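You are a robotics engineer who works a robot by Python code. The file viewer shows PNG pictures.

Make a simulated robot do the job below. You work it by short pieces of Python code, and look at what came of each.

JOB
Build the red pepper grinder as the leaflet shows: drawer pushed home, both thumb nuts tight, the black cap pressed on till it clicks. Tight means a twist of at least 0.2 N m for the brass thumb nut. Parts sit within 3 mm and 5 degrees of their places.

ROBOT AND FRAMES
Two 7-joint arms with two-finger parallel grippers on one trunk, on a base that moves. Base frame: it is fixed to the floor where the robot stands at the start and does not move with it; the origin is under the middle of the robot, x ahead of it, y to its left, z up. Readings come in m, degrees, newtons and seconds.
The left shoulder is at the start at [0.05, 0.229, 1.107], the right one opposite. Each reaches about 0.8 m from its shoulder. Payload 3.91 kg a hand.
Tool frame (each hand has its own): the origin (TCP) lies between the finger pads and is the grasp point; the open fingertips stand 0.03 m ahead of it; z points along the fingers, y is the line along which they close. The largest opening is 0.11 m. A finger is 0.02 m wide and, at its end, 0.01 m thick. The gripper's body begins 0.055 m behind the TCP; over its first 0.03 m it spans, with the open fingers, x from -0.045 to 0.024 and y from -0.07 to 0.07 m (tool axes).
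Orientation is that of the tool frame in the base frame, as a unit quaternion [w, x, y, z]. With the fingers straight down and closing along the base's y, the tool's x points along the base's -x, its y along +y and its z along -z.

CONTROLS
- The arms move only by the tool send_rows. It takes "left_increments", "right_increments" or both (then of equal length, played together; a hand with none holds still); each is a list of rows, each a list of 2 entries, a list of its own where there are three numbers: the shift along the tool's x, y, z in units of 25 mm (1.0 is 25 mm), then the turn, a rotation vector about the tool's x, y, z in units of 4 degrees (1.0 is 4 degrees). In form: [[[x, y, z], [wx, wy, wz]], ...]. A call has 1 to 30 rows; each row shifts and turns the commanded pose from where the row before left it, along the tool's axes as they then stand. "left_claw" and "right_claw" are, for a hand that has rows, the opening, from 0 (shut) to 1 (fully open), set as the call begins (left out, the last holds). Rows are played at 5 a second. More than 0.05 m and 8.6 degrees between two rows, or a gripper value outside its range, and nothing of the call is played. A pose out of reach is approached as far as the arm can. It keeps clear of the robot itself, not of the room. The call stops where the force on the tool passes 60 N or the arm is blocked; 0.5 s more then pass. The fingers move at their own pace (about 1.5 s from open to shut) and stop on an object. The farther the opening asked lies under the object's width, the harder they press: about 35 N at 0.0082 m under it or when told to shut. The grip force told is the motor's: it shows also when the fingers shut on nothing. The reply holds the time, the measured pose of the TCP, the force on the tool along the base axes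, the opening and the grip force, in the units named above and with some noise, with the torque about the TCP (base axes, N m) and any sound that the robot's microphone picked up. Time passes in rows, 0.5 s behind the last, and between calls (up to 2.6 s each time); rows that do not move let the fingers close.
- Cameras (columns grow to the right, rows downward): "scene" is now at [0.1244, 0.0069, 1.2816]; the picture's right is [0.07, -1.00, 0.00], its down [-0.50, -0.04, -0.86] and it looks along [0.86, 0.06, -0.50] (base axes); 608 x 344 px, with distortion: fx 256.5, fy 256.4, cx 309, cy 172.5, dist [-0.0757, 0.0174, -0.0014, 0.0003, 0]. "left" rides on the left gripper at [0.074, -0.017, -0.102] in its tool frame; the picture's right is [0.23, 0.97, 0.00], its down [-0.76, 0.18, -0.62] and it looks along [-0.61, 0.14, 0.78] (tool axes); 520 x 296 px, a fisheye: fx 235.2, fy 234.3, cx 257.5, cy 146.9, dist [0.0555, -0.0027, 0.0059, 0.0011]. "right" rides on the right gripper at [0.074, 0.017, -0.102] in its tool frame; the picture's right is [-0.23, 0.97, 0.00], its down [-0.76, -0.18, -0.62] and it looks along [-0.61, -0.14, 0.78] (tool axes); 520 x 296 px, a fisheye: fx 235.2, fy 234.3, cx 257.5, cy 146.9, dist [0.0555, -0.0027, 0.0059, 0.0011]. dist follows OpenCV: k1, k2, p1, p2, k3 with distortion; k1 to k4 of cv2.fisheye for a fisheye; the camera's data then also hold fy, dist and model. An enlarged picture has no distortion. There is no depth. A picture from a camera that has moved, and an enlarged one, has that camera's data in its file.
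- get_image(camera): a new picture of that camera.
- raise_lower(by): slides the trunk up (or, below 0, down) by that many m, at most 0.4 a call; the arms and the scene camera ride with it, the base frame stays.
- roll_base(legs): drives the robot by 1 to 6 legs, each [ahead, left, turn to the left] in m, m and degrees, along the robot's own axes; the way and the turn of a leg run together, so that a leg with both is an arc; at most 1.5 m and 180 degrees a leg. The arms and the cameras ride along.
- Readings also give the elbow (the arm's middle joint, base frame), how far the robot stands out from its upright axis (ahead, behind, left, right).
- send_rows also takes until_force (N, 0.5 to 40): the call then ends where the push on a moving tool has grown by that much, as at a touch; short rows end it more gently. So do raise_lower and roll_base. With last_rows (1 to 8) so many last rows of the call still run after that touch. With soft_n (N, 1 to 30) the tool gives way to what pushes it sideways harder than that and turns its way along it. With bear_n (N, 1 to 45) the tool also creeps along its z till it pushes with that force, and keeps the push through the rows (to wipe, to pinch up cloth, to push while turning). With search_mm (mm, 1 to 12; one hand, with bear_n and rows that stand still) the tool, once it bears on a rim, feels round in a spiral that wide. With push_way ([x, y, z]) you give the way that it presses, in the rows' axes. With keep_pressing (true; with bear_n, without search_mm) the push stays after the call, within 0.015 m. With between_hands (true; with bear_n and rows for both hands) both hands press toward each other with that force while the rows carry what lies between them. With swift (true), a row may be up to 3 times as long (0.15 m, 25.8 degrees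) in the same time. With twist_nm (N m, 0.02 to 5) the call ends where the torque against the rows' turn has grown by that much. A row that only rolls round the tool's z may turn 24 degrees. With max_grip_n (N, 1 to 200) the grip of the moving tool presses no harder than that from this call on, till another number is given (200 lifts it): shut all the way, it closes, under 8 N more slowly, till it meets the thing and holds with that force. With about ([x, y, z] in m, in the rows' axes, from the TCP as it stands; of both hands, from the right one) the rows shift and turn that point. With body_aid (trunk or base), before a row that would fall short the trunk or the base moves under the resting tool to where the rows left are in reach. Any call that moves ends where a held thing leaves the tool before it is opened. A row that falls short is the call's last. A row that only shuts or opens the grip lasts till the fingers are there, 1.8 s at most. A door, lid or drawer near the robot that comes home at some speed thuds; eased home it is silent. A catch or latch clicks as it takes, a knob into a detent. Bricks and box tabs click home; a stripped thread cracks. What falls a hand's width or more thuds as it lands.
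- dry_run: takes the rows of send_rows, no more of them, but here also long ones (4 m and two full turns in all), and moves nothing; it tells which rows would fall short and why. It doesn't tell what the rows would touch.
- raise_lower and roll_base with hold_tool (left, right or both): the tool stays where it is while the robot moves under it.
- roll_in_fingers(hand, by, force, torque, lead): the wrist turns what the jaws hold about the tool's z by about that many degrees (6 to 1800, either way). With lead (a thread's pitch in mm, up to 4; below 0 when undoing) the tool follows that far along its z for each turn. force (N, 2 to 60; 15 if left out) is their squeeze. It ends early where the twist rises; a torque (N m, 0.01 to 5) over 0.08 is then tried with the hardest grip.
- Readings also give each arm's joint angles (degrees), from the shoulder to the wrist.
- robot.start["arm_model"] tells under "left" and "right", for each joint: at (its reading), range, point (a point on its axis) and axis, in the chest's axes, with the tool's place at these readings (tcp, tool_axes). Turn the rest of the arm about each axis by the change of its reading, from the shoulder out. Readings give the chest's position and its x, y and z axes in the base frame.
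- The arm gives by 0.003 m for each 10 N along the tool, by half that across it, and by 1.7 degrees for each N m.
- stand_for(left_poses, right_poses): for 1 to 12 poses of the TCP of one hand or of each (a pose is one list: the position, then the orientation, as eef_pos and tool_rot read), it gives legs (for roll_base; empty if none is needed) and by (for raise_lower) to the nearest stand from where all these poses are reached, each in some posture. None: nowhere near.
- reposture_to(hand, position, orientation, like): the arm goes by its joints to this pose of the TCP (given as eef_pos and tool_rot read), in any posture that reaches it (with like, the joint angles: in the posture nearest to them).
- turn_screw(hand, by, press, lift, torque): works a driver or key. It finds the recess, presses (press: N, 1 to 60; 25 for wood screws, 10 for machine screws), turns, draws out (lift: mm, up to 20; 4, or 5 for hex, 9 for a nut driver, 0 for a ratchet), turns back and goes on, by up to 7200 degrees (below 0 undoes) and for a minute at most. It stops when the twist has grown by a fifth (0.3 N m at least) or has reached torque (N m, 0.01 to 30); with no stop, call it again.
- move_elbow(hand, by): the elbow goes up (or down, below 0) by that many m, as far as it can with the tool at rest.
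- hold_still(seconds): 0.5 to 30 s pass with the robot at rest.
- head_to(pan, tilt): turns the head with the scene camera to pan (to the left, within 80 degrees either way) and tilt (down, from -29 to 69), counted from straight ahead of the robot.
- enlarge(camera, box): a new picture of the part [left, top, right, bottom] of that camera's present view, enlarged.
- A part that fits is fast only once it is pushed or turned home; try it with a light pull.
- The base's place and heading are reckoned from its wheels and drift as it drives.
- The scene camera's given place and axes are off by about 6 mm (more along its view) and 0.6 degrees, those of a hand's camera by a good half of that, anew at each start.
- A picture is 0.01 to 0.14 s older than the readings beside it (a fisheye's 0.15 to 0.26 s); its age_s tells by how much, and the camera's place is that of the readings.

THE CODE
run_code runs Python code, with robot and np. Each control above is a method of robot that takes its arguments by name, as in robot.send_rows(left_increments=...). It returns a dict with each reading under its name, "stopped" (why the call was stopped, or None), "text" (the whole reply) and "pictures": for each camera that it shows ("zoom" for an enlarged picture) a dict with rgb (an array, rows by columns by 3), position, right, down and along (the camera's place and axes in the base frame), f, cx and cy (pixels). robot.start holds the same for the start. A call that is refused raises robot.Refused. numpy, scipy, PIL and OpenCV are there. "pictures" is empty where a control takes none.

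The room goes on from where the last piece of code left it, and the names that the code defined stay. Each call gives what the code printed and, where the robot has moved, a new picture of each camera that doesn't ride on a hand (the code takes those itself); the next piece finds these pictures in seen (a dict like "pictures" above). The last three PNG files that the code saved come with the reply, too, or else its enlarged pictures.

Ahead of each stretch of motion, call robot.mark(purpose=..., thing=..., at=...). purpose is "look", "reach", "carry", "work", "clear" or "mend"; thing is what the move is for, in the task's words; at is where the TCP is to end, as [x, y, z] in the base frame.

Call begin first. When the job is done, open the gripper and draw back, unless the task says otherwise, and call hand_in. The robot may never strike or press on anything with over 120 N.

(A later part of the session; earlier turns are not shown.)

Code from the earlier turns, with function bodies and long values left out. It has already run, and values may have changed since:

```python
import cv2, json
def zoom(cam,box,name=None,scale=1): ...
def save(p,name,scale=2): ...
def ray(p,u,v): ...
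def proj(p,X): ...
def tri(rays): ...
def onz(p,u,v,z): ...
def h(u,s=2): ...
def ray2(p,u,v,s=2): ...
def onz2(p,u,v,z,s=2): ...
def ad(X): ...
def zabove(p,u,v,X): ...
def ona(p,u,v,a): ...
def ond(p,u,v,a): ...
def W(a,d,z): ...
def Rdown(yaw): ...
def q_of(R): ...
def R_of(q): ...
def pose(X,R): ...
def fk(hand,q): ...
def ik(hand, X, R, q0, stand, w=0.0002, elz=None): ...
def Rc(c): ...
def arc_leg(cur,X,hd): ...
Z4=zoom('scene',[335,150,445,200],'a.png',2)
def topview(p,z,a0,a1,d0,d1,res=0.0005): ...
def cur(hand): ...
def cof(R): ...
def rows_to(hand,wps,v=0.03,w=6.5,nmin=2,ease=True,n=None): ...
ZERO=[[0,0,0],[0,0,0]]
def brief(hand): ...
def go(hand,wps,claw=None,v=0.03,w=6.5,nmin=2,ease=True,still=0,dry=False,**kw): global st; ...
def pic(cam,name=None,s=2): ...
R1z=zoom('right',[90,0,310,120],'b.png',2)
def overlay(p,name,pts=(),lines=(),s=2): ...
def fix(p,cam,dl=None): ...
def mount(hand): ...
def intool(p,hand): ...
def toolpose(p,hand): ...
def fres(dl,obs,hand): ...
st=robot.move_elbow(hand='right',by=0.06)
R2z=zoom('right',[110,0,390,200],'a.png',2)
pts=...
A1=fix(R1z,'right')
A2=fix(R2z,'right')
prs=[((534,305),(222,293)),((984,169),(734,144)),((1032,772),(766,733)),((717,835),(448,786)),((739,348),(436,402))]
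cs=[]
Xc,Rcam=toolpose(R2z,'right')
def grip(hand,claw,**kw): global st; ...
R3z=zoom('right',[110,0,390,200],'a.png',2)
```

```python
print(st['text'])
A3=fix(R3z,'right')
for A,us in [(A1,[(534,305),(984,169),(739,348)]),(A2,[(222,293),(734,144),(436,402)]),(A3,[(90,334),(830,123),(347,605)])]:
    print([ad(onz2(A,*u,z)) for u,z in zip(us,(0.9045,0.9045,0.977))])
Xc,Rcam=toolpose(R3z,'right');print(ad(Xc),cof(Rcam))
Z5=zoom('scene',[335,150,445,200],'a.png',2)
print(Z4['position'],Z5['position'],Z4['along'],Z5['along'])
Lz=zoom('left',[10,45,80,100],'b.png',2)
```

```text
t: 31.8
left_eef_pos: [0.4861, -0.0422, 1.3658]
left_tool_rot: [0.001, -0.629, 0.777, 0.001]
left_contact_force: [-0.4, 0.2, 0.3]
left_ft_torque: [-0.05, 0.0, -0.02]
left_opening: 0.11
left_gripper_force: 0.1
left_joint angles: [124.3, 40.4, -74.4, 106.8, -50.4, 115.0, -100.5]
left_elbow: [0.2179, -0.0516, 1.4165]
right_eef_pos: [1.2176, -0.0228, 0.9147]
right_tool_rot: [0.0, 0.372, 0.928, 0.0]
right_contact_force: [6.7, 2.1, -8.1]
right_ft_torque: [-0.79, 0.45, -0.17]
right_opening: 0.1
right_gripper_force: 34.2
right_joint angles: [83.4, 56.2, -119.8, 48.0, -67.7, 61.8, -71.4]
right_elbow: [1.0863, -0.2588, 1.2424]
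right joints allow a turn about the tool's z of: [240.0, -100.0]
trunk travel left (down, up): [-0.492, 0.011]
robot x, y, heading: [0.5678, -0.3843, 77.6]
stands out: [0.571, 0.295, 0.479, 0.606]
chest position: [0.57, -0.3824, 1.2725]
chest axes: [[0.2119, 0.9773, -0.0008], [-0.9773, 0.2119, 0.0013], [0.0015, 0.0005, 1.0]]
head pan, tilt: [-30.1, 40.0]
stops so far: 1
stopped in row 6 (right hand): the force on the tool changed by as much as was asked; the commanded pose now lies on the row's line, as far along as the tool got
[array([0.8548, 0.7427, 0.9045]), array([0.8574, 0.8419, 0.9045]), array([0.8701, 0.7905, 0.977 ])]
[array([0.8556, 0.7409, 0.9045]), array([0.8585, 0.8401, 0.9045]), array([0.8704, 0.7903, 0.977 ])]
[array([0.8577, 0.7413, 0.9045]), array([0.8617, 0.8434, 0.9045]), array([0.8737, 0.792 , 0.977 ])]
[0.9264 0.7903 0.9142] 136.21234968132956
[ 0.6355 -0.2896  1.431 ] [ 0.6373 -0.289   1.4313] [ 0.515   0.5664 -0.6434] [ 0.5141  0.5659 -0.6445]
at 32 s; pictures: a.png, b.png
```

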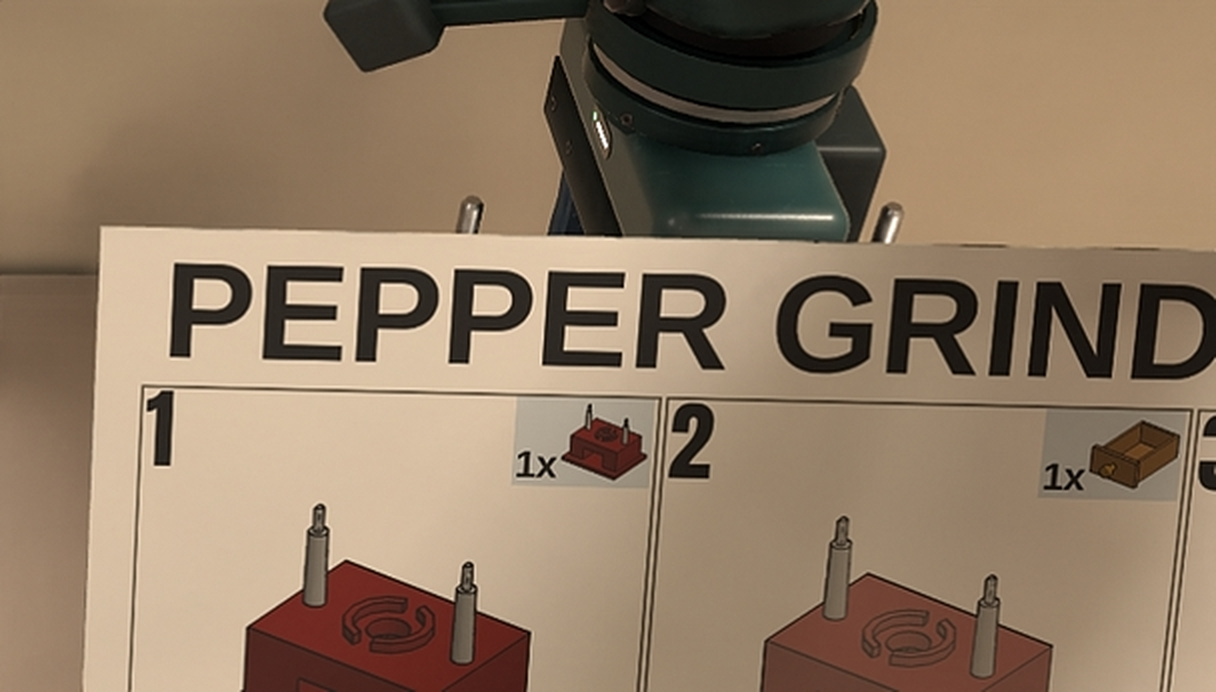

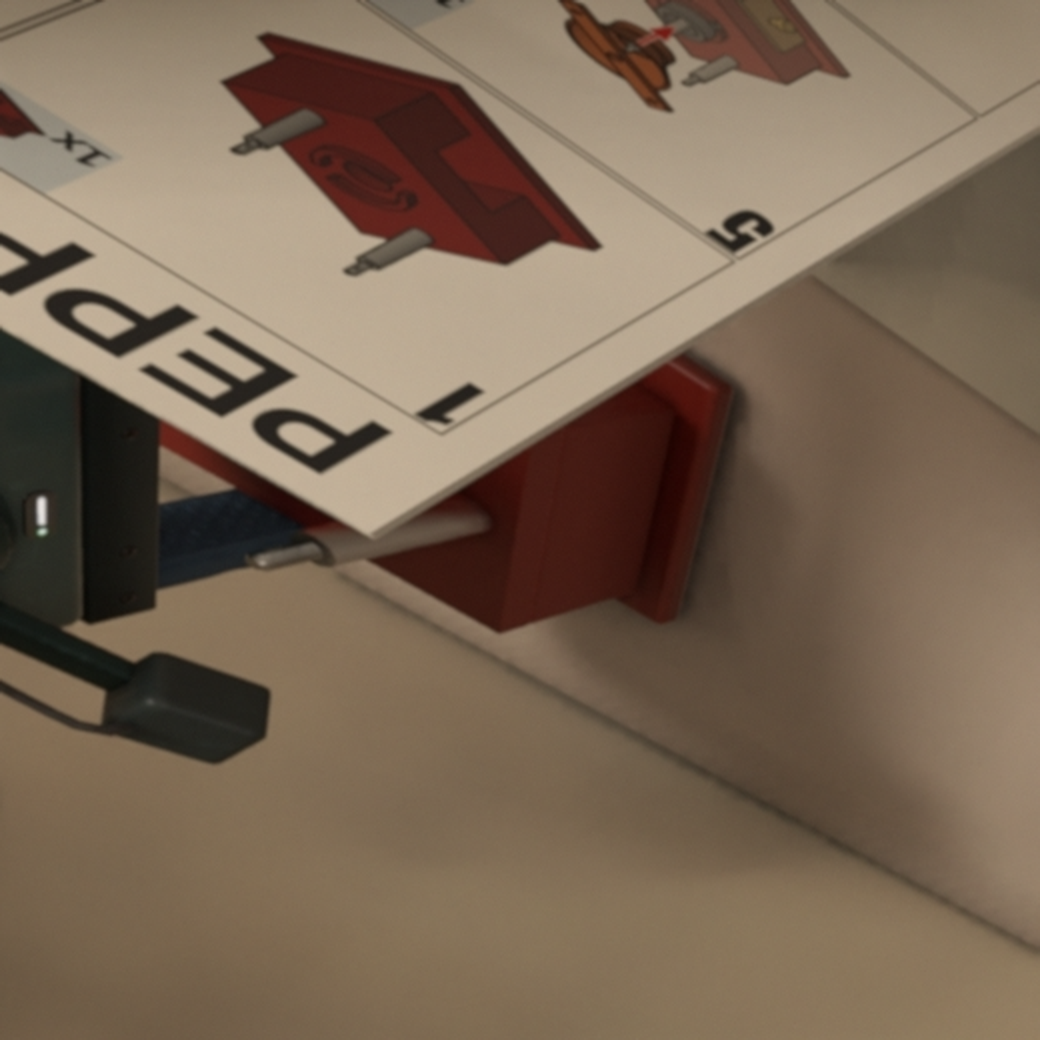

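```python
X,R=cur('right')
go('right',[(X+[0,0,0.035],R)],v=0.005,still=4)
R4z=zoom('right',[110,0,390,200],'a.png',2)
```

```text
t=35.5 right ad=[0.9236 0.7854 0.9532] c=136.67 zax=[ 0.0046 -0.0069 -1.    ] F=[ -0.3  -0.1 -32.9] T=[-0.    0.05  0.  ] open=0.0998 g=34.5
  q [90.2, 60.0, -120.2, 55.3, -71.9, 66.0, -67.5] elbow [1.     0.5186 1.2599] chest [0.572, -0.3817, 1.273]
at 35 s; pictures: scene, a.png
```

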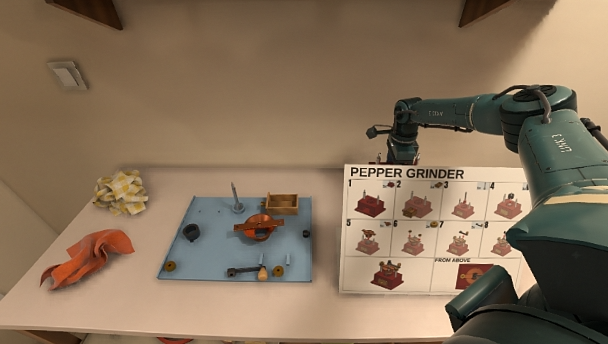

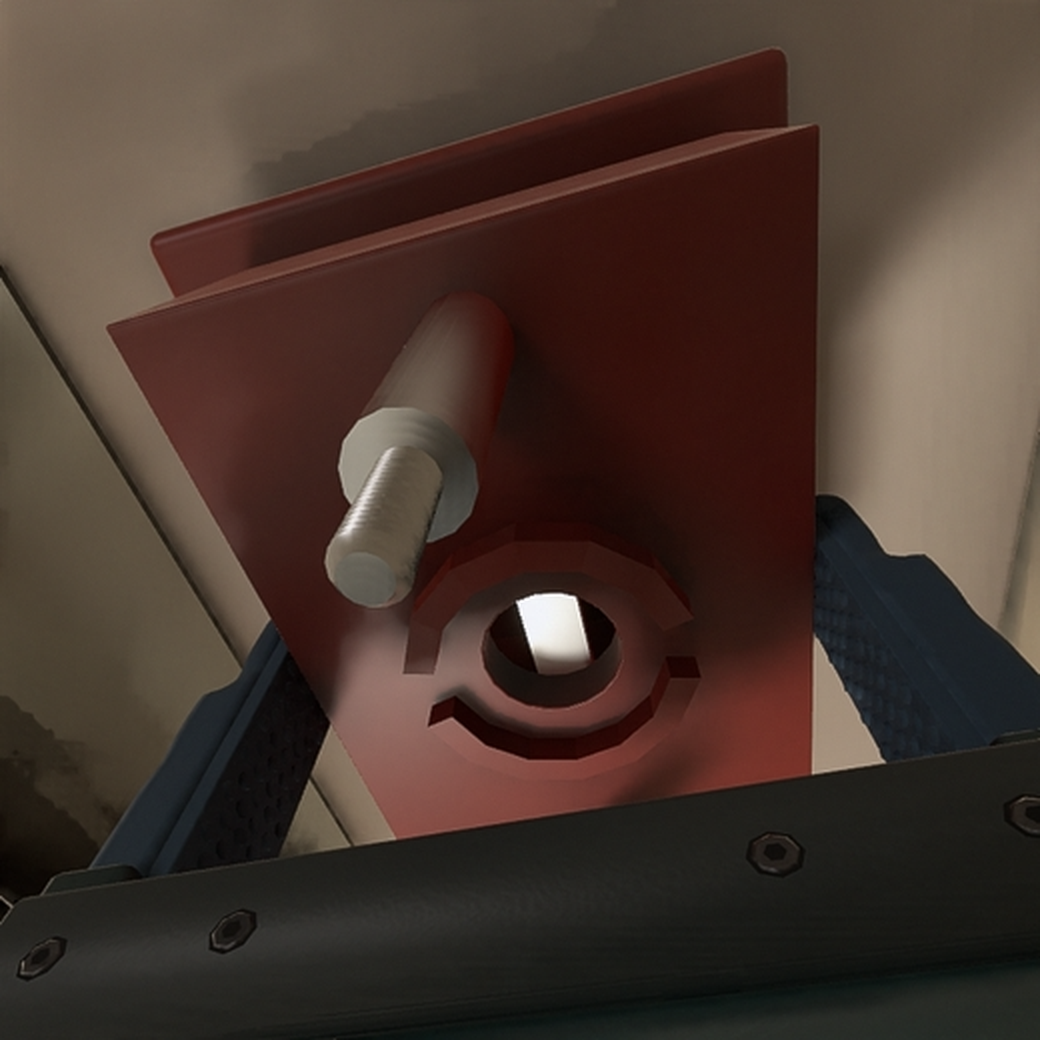

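```python
def shift(p,q,uv,r=22):
    g=lambda x:cv2.cvtColor(x['rgb'],cv2.COLOR_RGB2GRAY).astype(np.float32)
    u,v=int(uv[0]/2),int(uv[1]/2);t=g(p)[v-r:v+r,u-r:u+r];m=25
    res=cv2.matchTemplate(cv2.resize(g(q)[v-r-m:v+r+m,u-r-m:u+r+m],None,fx=4,fy=4,interpolation=cv2.INTER_CUBIC),cv2.resize(t,None,fx=4,fy=4,interpolation=cv2.INTER_CUBIC),cv2.TM_CCOEFF_NORMED)
    _,mx,_,l=cv2.minMaxLoc(res);return (np.array(l)/4-m)*2,round(mx,2)
R5z=zoom('right',[110,0,390,200]);print(shift(R4z,R5z,(365,580)))
st=robot.hold_still(seconds=1);brief('right')
R6z=zoom('right',[110,0,390,200]);print(shift(R4z,R6z,(365,580)))
for p,us in [(R3z,[(90,334),(830,123)]),(R4z,[(106,329),(819,125)])]:
    q=fix(intool(p,'right'),'right')
    for z in (0.008,0.012,0.016):
        c_=[onz2(q,*u,z) for u in us];print(z,c_,np.linalg.norm(c_[0]-c_[1]))
```

```text
(array([0., 0.]), 1.0)
t=36.5 right ad=[0.9229 0.787  0.9523] c=136.57 zax=[ 0.0121 -0.0042 -0.9999] F=[  0.4   0.1 -33.9] T=[-0.    0.08 -0.02] open=0.0998 g=34.7
  q [90.3, 59.8, -120.4, 55.3, -72.3, 66.1, -67.1] elbow [1.0006 0.5169 1.2621] chest [0.5721, -0.3817, 1.273]
(array([0., 0.]), 1.0)
0.008 [array([ 0.0666, -0.0509,  0.008 ]), array([0.0669, 0.0499, 0.008 ])] 0.10076143635399189
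0.012 [array([ 0.0665, -0.0534,  0.012 ]), array([0.0667, 0.0511, 0.012 ])] 0.1044847711664532
0.016 [array([ 0.0663, -0.0559,  0.016 ]), array([0.0666, 0.0524, 0.016 ])] 0.10820810597891449
0.008 [array([ 0.0667, -0.0483,  0.008 ]), array([0.067 , 0.0486, 0.008 ])] 0.09690585392618876
0.012 [array([ 0.0665, -0.0507,  0.012 ]), array([0.0669, 0.0498, 0.012 ])] 0.10048671732502987
0.016 [array([ 0.0664, -0.0531,  0.016 ]), array([0.0667, 0.051 , 0.016 ])] 0.10406758072387098
at 36 s; pictures: scene, 086_zoom.png, 088_zoom.png
```

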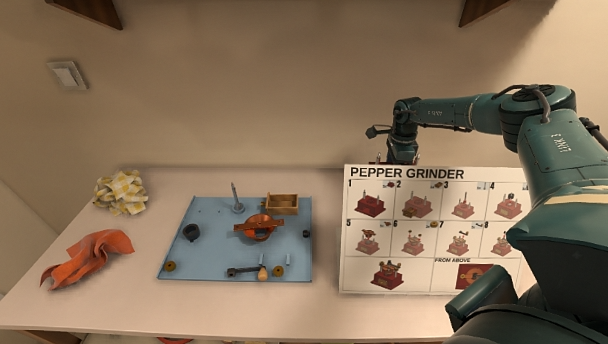

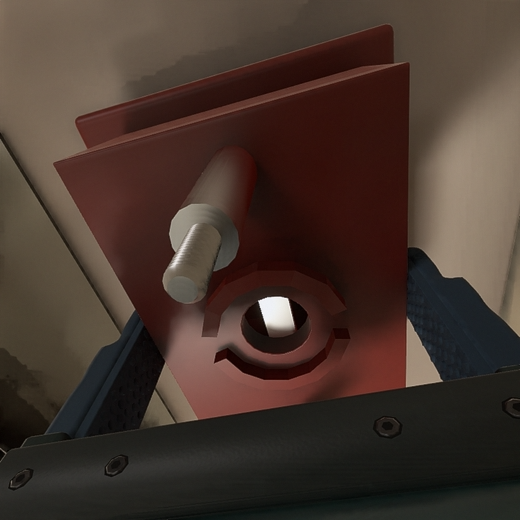

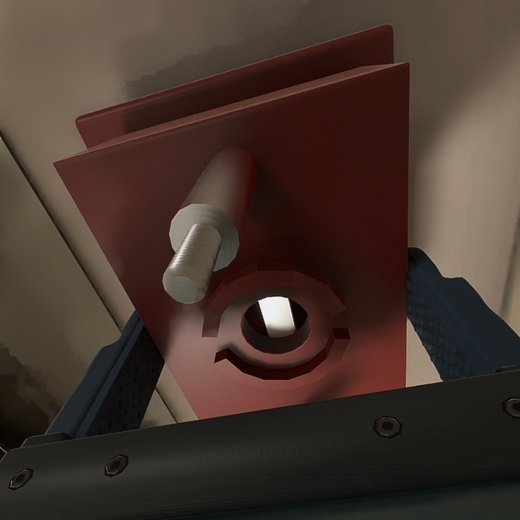

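```python
go('right',[(W(0.84,0.787,0.985),None),(W(0.72,0.785,1.0),None),(W(0.63,0.745,1.0),Rc(136.6))],v=0.013)
R7z=zoom('right',[110,0,390,200],'a.png',1);print(shift(R4z,R7z,(365,580)))
```

```text
t=42.1 right ad=[0.6311 0.7445 1.0001] c=136.46 zax=[ 0.0039 -0.005  -1.    ] F=[ -0.8   0.4 -33.9] T=[ 0.02  0.05 -0.01] open=0.0998 g=35.3
  q [94.5, 30.2, -117.7, 57.3, -72.2, 71.4, -35.6] elbow [0.846 0.554 1.283] chest [0.5713, -0.3823, 1.2709]
(array([0.5, 1.5]), 0.82)
at 42 s; pictures: scene, a.png
```

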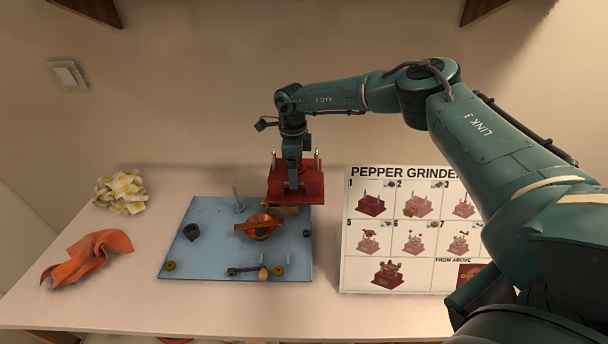

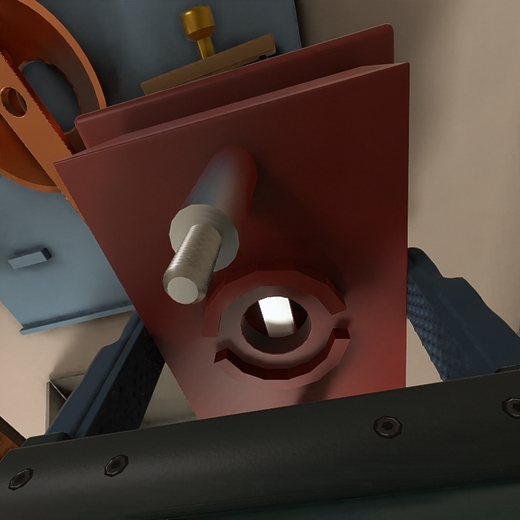

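```python
go('right',[(W(0.628,0.56,1.0),None),(W(0.62,0.455,0.97),Rc(136.8))],v=0.014)
R7z=zoom('right',[110,0,390,200]);sh=shift(R4z,R7z,(365,580));print(sh)
if not st['stopped'] and np.abs(sh[0]).max()<8:
    leg=arc_leg(np.array(st['robot x, y, heading']),W(0.28,0.078,0),st['robot x, y, heading'][2]);print(leg)
    st=robot.roll_base(legs=[leg]);brief('right');print(st['robot x, y, heading'])
    st=robot.head_to(pan=-30,tilt=45)
R7z=zoom('right',[110,0,390,200],'a.png',2);print(shift(R4z,R7z,(365,580)))
S5=pic('scene','b.png')
```

```text
t=48.0 right ad=[0.6216 0.4559 0.9677] c=136.82 zax=[-0.0058  0.0043 -1.    ] F=[ -0.6   0.8 -34.5] T=[-0.02  0.08 -0.01] open=0.0998 g=34.7
  q [102.4, 32.5, -127.1, 121.6, -97.6, 58.6, 28.8] elbow [0.8571 0.5506 1.3163] chest [0.5711, -0.3824, 1.2703]
(array([1.5, 1. ]), 0.85)
[0.185805887591144, 0.3542494967296477, 0.0]
t=51.4 right ad=[0.2169 0.4426 0.9688] c=136.82 zax=[-0.0053  0.0087 -0.9999] F=[ -1.5  -0.6 -33.7] T=[-0.02  0.08 -0.01] open=0.0998 g=34.7
  q [102.5, 32.2, -127.1, 121.7, -97.9, 58.7, 29.2] elbow [0.4571 0.5391 1.3153] chest [0.2555, -0.1246, 1.27]
[0.2543, -0.1269, 77.4]
(array([2., 0.]), 0.8)
at 52 s; pictures: scene, a.png, b.png
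```

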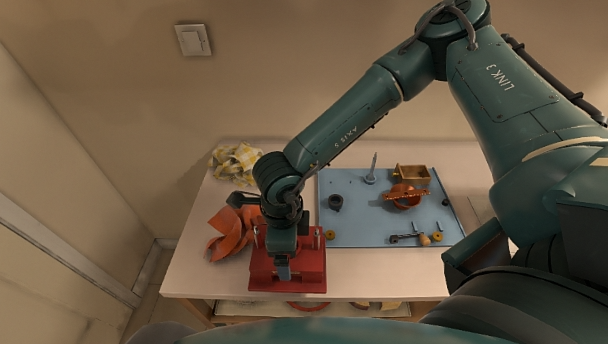

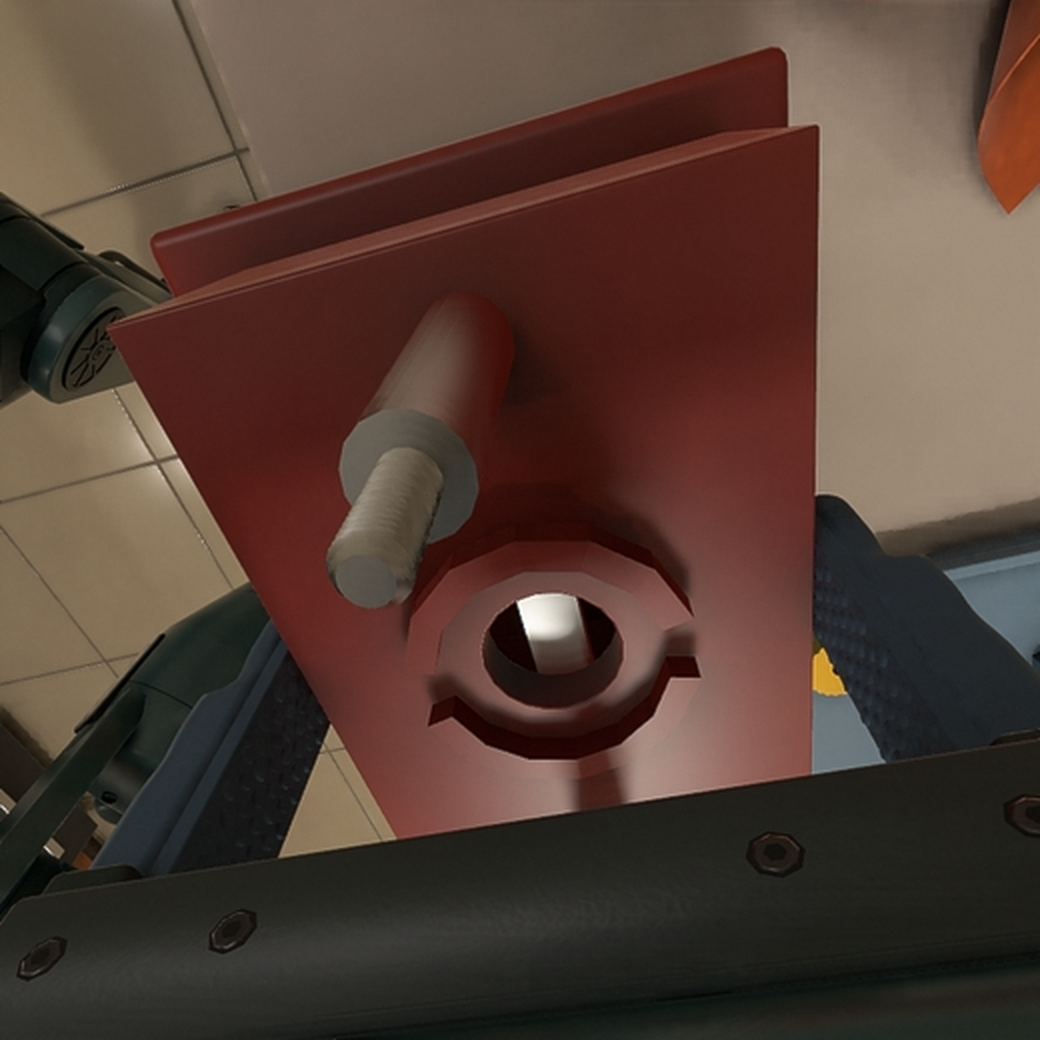

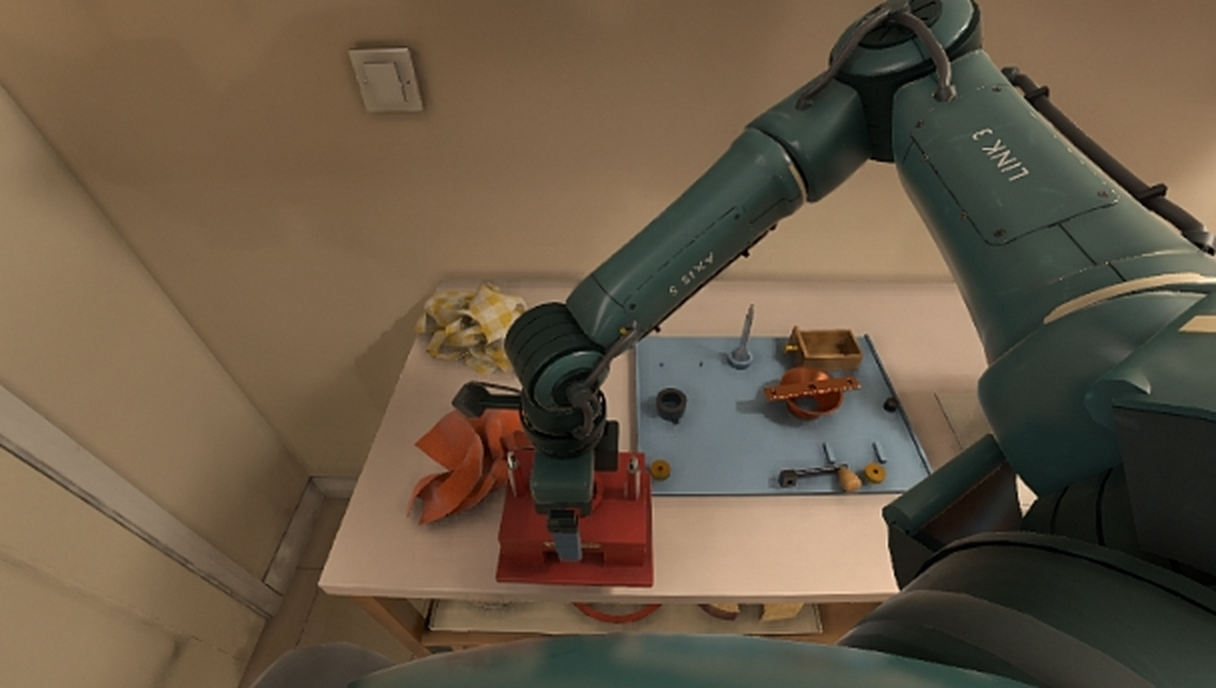

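```python
zc=0.838
R8=fix(zoom('right',[120,0,480,150],'a.png',2),'right');A7=fix(R7z,'right')
for n,uv in dict(e1=(178,0),e2=(270,197),e3=(398,835),tr1=(880,562),tr2=(1038,535),ct=(1008,213),c2=(980,140)).items(): print(n,ad(onz2(A7,*uv,zc)))
Xc,Rcam=toolpose(R7z,'right');print(ad(Xc),cof(Rcam))
for uv in [(151,240),(784,46)]: print(ad(onz2(A7,*uv,Xc[2]-0.0115-0.059)))
Z5c=zoom('scene',[195,190,345,305],'b.png',2)
for n,uv in dict(e1=(330,586),e2=(880,592),t1=(660,496),t2=(900,494),tl=(637,445),tl2=(636,345)).items(): print(n,ad(onz2(S5,*uv,zc)))
for uv in [(497,582),(654,586),(649,455)]: print(ad(onz2(S5,*uv,Xc[2]-0.078)))
```

```text
e1 [0.0973 0.3844 0.838 ]
e2 [0.1364 0.3866 0.838 ]
e3 [0.3822 0.3203 0.838 ]
tr1 [0.2901 0.5486 0.838 ]
tr2 [0.2938 0.6031 0.838 ]
ct [0.1908 0.5796 0.838 ]
c2 [0.1725 0.5703 0.838 ]
[0.2193 0.4421 0.968 ] 136.63706133955677
[0.14   0.3785 0.8975]
[0.1437 0.5062 0.8975]
e1 [-0.0562  0.3918  0.838 ]
e2 [0.5583 0.3754 0.838 ]
t1 [0.3218 0.5016 0.838 ]
t2 [0.628  0.4942 0.838 ]
tl [0.2963 0.578  0.838 ]
tl2 [0.3029 0.7683 0.838 ]
[0.1442 0.3791 0.89  ]
[0.3034 0.3732 0.89  ]
[0.3073 0.5286 0.89  ]
at 52 s; pictures: a.png, b.png
```

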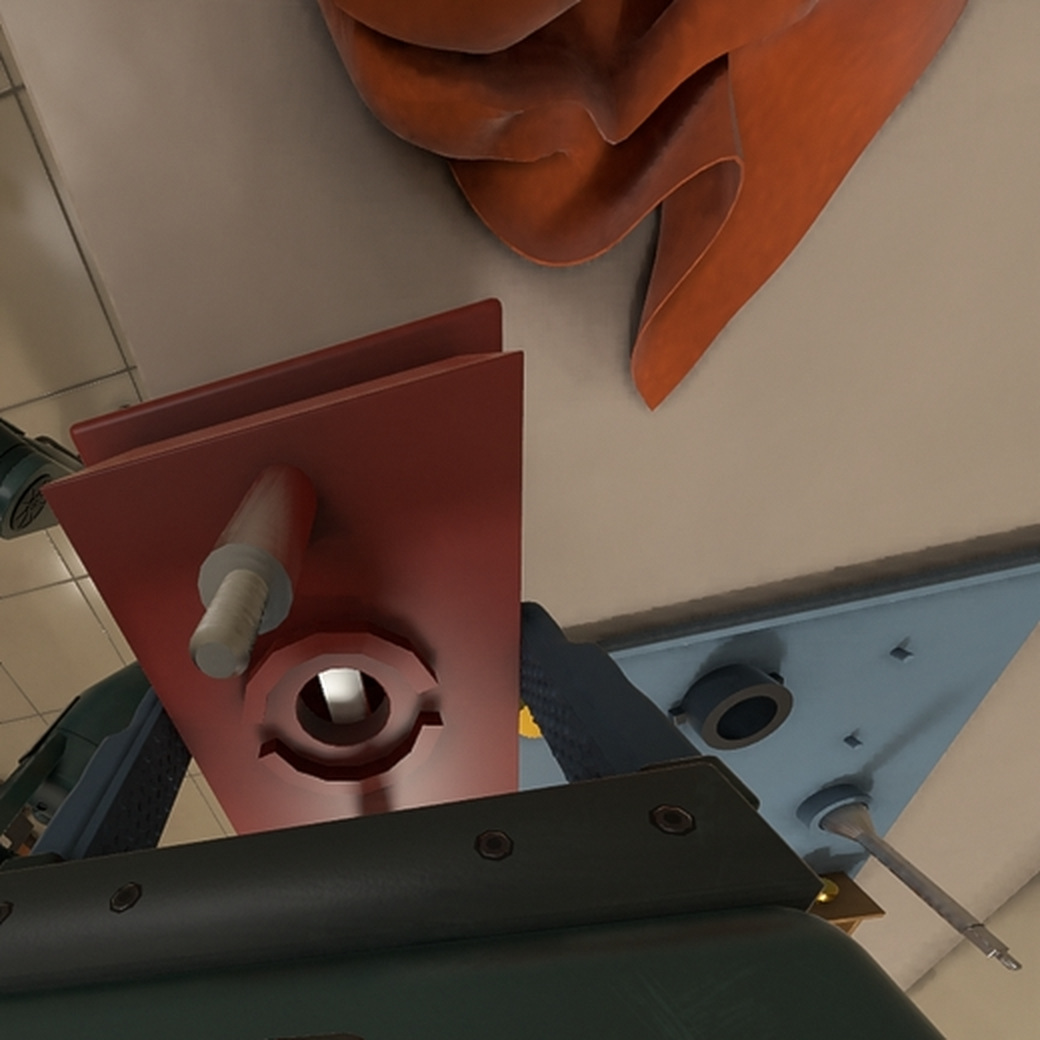

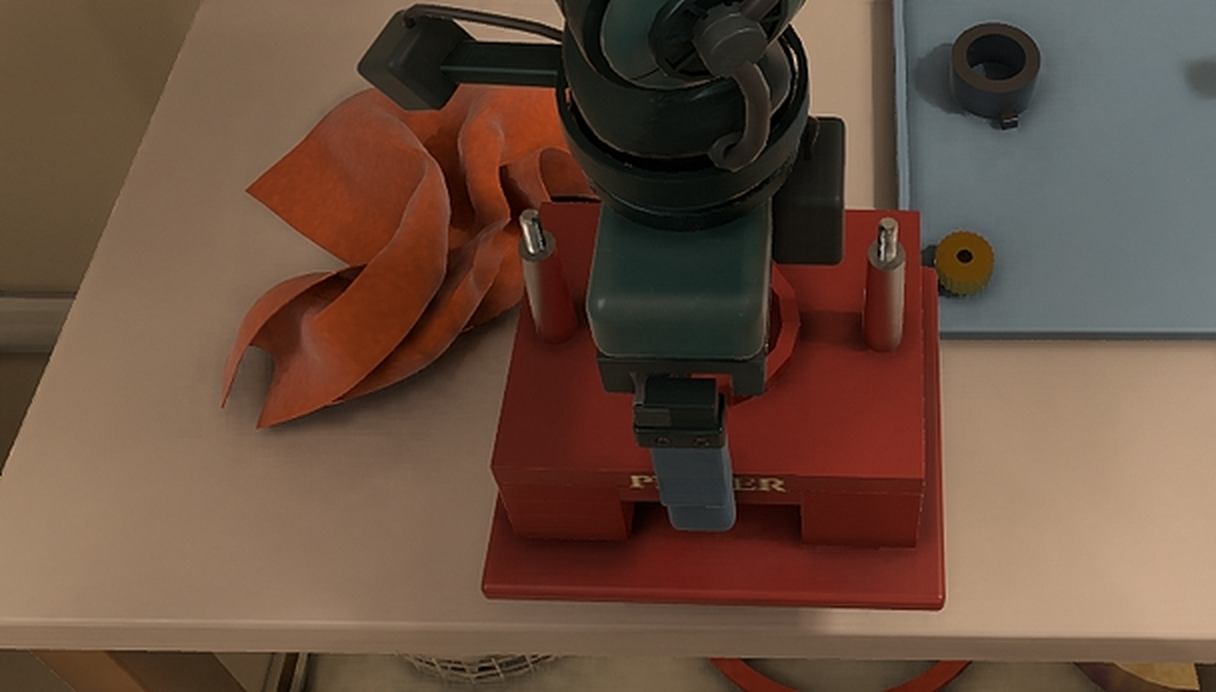

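```python
for uv in [(385,128),(450,160),(462,192),(480,220),(505,246),(540,263)]: print(ad(onz2(R8,*uv,zc)),ad(onz2(R8,*uv,zc+.02)))
for uv in [(620,647),(1030,560),(700,631)]: print(ad(onz2(R8,*uv,zc)),ad(onz2(R8,*uv,zc+.012)))
for uv in [(893,10),(897,200),(945,338),(1210,340)]: print(ad(onz2(Z5c,*uv,zc)))
```

```text
[0.0941 0.4898 0.838 ] [0.0989 0.4873 0.858 ]
[0.1055 0.5085 0.838 ] [0.1093 0.5043 0.858 ]
[0.1132 0.5115 0.838 ] [0.1163 0.507  0.858 ]
[0.1209 0.5166 0.838 ] [0.1234 0.5118 0.858 ]
[0.1291 0.5244 0.838 ] [0.1309 0.5189 0.858 ]
[0.1363 0.536  0.838 ] [0.1375 0.5295 0.858 ]
[0.2978 0.5774 0.838 ] [0.2901 0.5714 0.85  ]
[0.3005 0.7653 0.838 ] [0.2927 0.7494 0.85  ]
[0.2989 0.6176 0.838 ] [0.2912 0.6095 0.85  ]
[0.2995 0.6864 0.838 ]
[0.2965 0.5709 0.838 ]
[0.314 0.501 0.838]
[0.4278 0.498  0.838 ]
at 52 s; pictures: none, as the robot has not moved
```

```python
X,R=cur('right');T=X+W(-0.0195,0.005,0)
robot.mark(purpose='carry',thing='red body',at=(T+[0,0,-0.05]).tolist())
go('right',[(T+[0,0,-0.018],Rc(136.8)),(T+[0,0,-0.032],Rc(136.8))],v=0.007)
R9=fix(zoom('right',[120,0,480,150],'a.png',2),'right');Xc,Rcam=toolpose(zoom('right',[120,0,480,150]),'right');print(ad(Xc))
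Z6=zoom('scene',[225,215,345,305],'b.png',2)
```

```text
t=54.9 right ad=[0.2003 0.4469 0.9349] c=136.72 zax=[ 0.0012  0.0026 -1.    ] F=[  0.2   0.5 -33.4] T=[0.02 0.03 0.05] open=0.0998 g=34.4
  q [97.2, 28.0, -127.2, 115.0, -99.4, 56.9, 28.6] elbow [0.4343 0.5388 1.2936] chest [0.2576, -0.1243, 1.2706]
[0.1995 0.4459 0.9357]
at 55 s; pictures: scene, a.png, b.png
```

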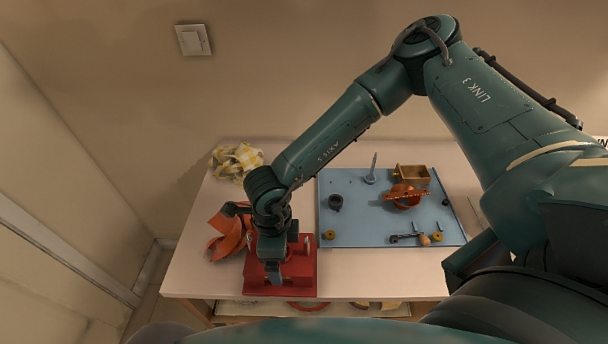

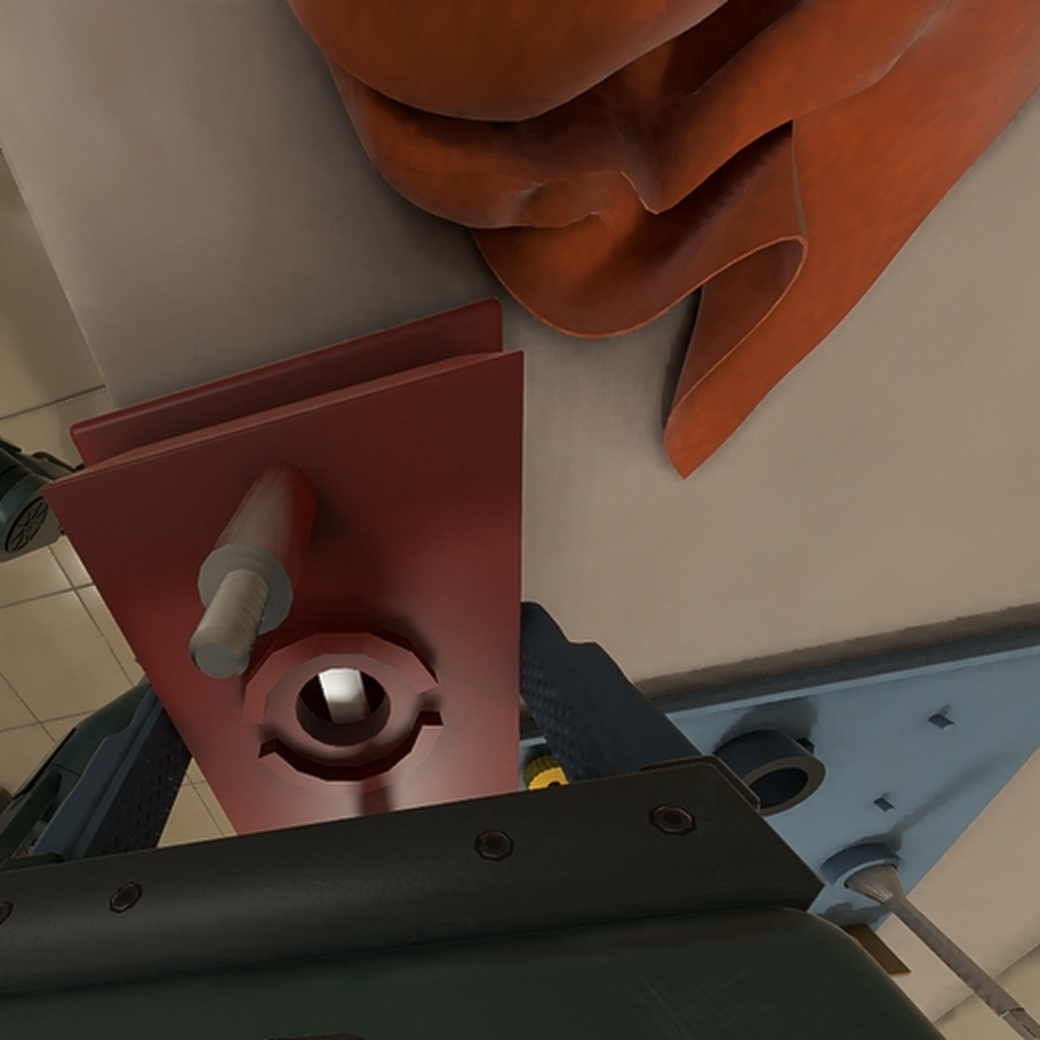

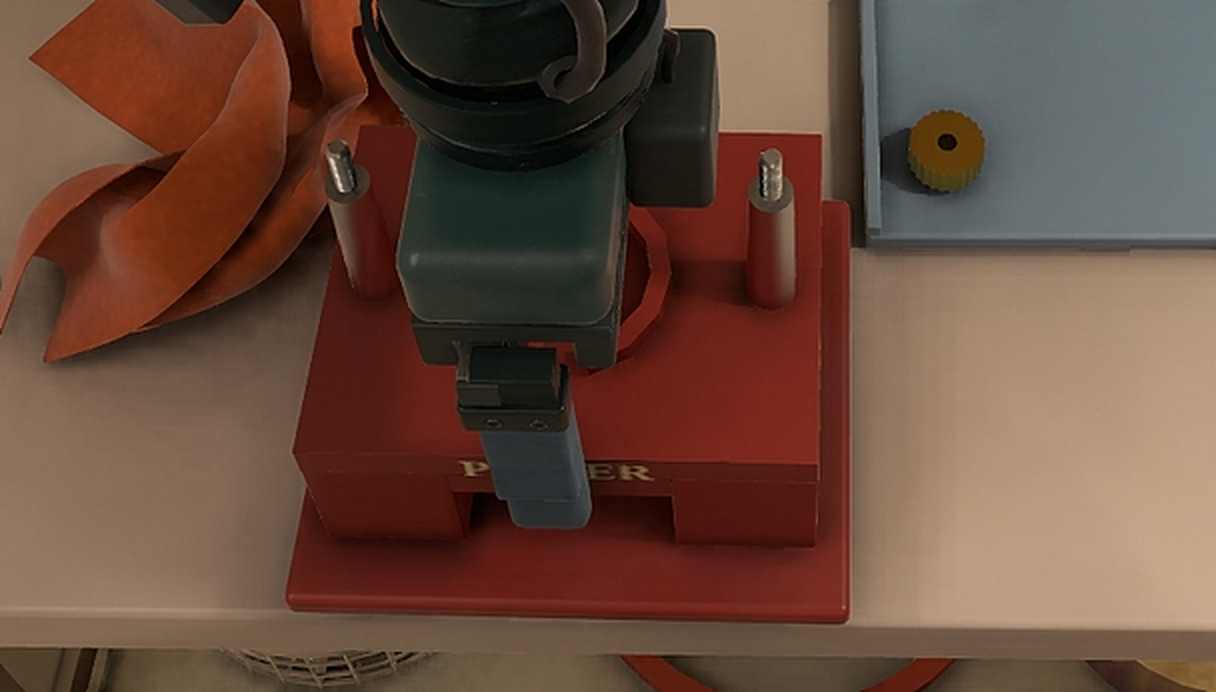

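```python
X,R=cur('right');T=X+W(0.002,0.002,0)
go('right',[(T+[0,0,-0.008],Rc(136.8)),(T+[0,0,-0.035],Rc(136.8))],v=0.003,until_force=27)
if st['right_contact_force'][2]>-9:
    robot.mark(purpose='clear',thing='red body',at=(cur('right')[0]+[0,0,0.11]).tolist())
    grip('right',1)
    B1=zoom('right',[110,0,390,200],'a.png',2)
```

```text
t=57.9 right ad=[0.1998 0.45   0.9187] c=136.67 zax=[ 0.0038  0.0014 -1.    ] F=[  2.4   0.6 -27.7] T=[-0.25  0.23  0.03] open=0.0998 g=35.1
  q [92.9, 28.9, -125.0, 112.9, -101.9, 58.5, 27.6] elbow [0.4359 0.5414 1.2692] chest [0.2584, -0.1265, 1.2684]
   ["stopped in row 13 (right hand): the force on the tool changed by as much as was asked; the commanded pose now lies on the row's line, as far along as the tool got"]
at 58 s; pictures: scene
```

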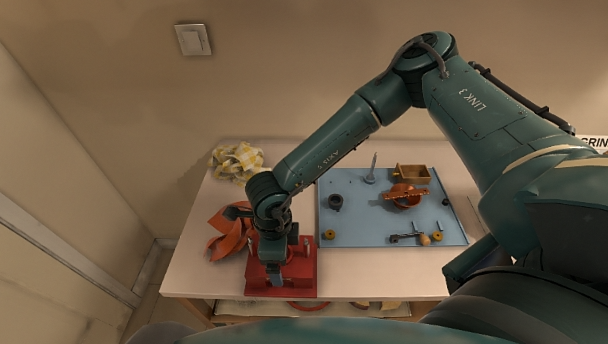

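```python
X,R=cur('right')
go('right',[(X+[0,0,-0.005],R)],v=0.002,ease=False)
robot.mark(purpose='clear',thing='red body',at=(cur('right')[0]+[0,0,0.11]).tolist())
grip('right',1)
B1=zoom('right',[110,0,390,200],'a.png',2)
Zd=zoom('scene',[355,145,455,220],'b.png',2)
```

```text
t=58.8 right ad=[0.1995 0.4502 0.9189] c=136.67 zax=[ 0.0019  0.0007 -1.    ] F=[ -0.6  -2.  -20.1] T=[ 0.39 -0.4   0.03] open=0.0999 g=34.6
  q [92.8, 28.9, -125.0, 112.8, -102.0, 58.3, 27.5] elbow [0.4373 0.5388 1.2705] chest [0.2581, -0.1267, 1.2692]
t=61.1 right ad=[0.2019 0.4492 0.9207] c=136.93 zax=[ 0.0007 -0.0019 -1.    ] F=[-0.3  0.4 -0.1] T=[ 0.03 -0.02  0.01] open=0.11 g=0.1
  q [92.6, 29.3, -124.9, 112.9, -102.1, 58.4, 27.0] elbow [0.4392 0.539  1.2692] chest [0.258, -0.1281, 1.2702]
at 61 s; pictures: scene, a.png, b.png
```

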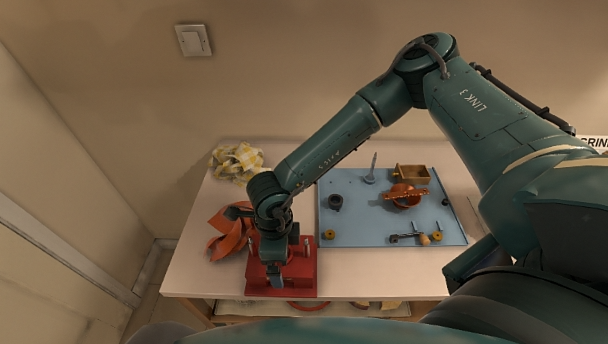

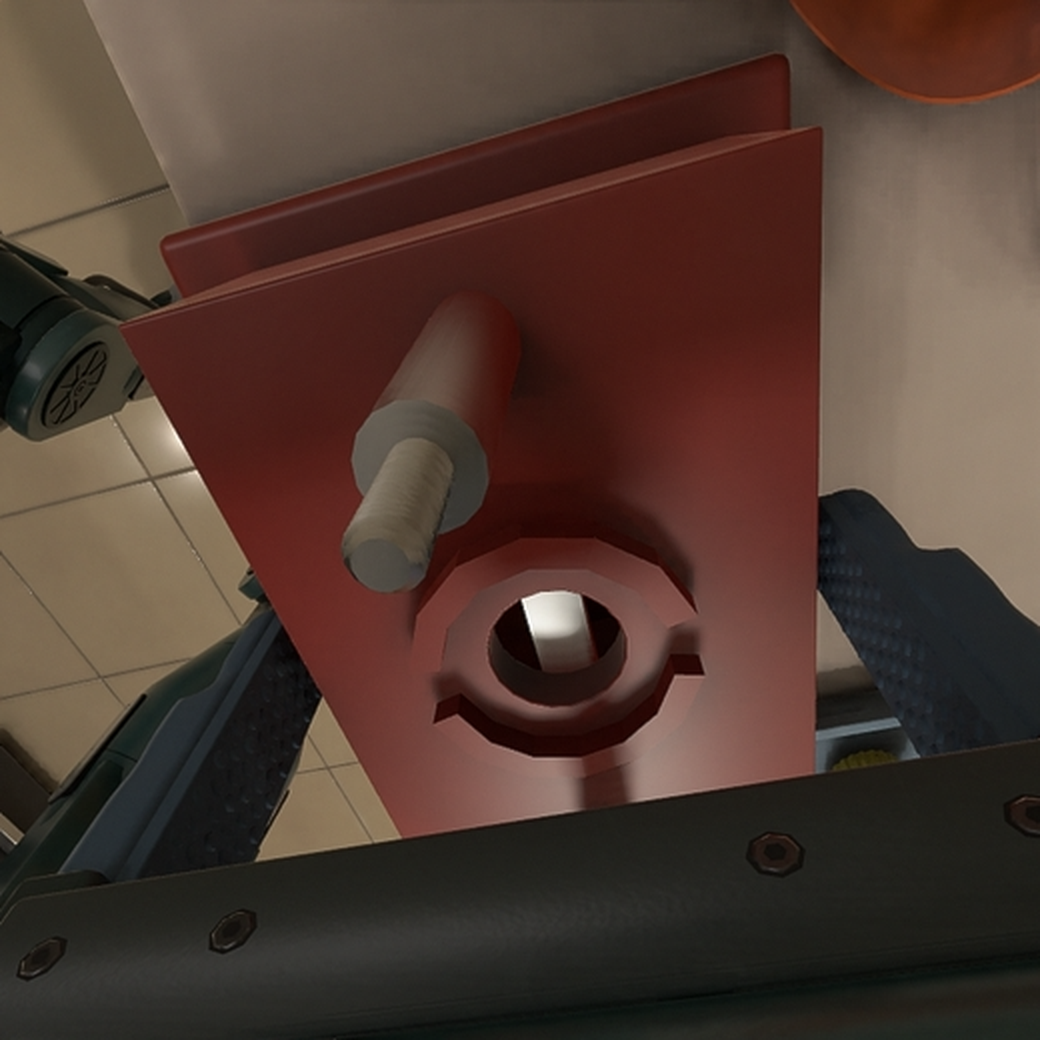

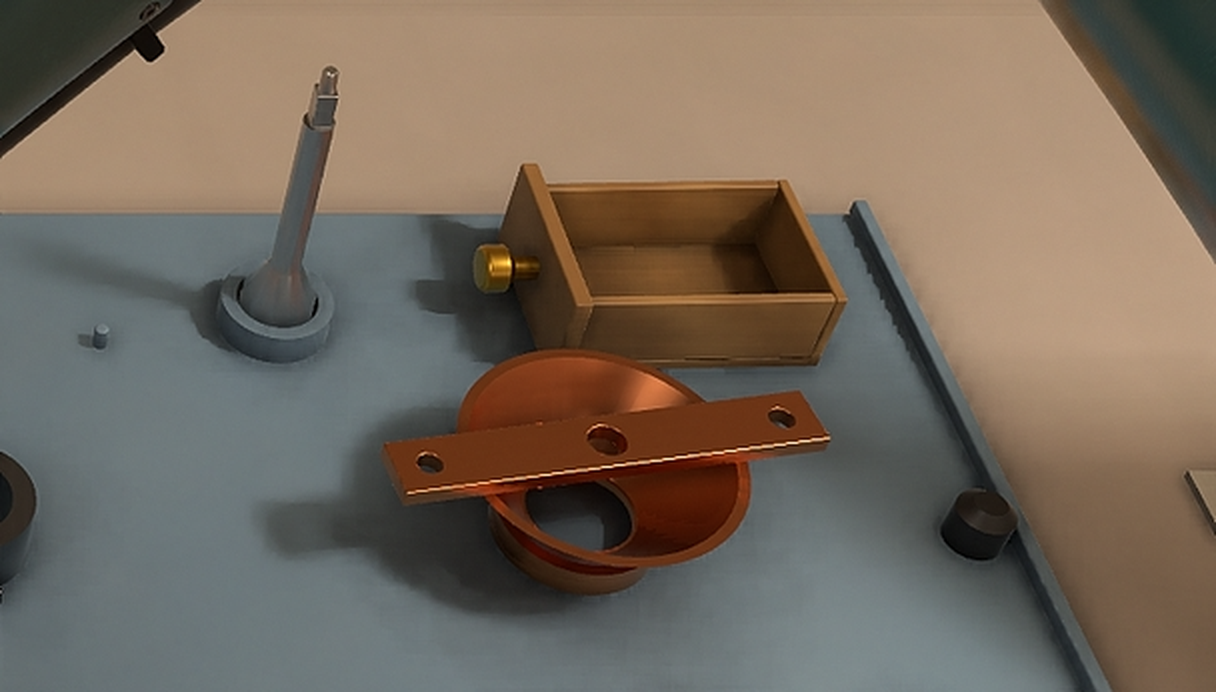

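```python
X,R=cur('right')
go('right',[(X+[0,0,0.11],R)],v=0.025)
B2=zoom('right',[150,0,380,130],'a.png',2)
B2s=zoom('scene',[235,215,335,305],'b.png',2)
zt=0.846
for z in (0.88,):
    print([ad(onz2(Zd,*uv,z)) for uv in [(546,183),(789,180),(847,300),(592,304)]])
print(ad(onz2(Zd,817,366,zt)),ad(onz2(Zd,493,268,0.865)))
rows=rows_to('right',[(W(0.25,0.33,1.0),Rc(200)),(W(0.20,0.285,0.888),Rc(226.7)),(W(0.202,0.38,0.888),Rc(226.7))],v=0.045,w=8);print(robot.dry_run(right_increments=rows)['text'])
```

```text
t=63.0 right ad=[0.2028 0.4483 1.0235] c=136.82 zax=[ 0.0019  0.0007 -1.    ] F=[ 0.1  0.2 -0.3] T=[0.   0.   0.02] open=0.11 g=0.1
  q [105.5, 34.0, -118.3, 120.5, -88.3, 67.0, 23.8] elbow [0.4627 0.5326 1.3286] chest [0.2569, -0.1271, 1.2684]
[array([0.5544, 0.7533, 0.88  ]), array([0.6379, 0.7533, 0.88  ]), array([0.6373, 0.6965, 0.88  ]), array([0.5539, 0.6962, 0.88  ])]
[0.6396 0.6983 0.846 ] [0.5332 0.7277 0.865 ]
every row is in reach
at 63 s; pictures: scene, a.png, b.png
```

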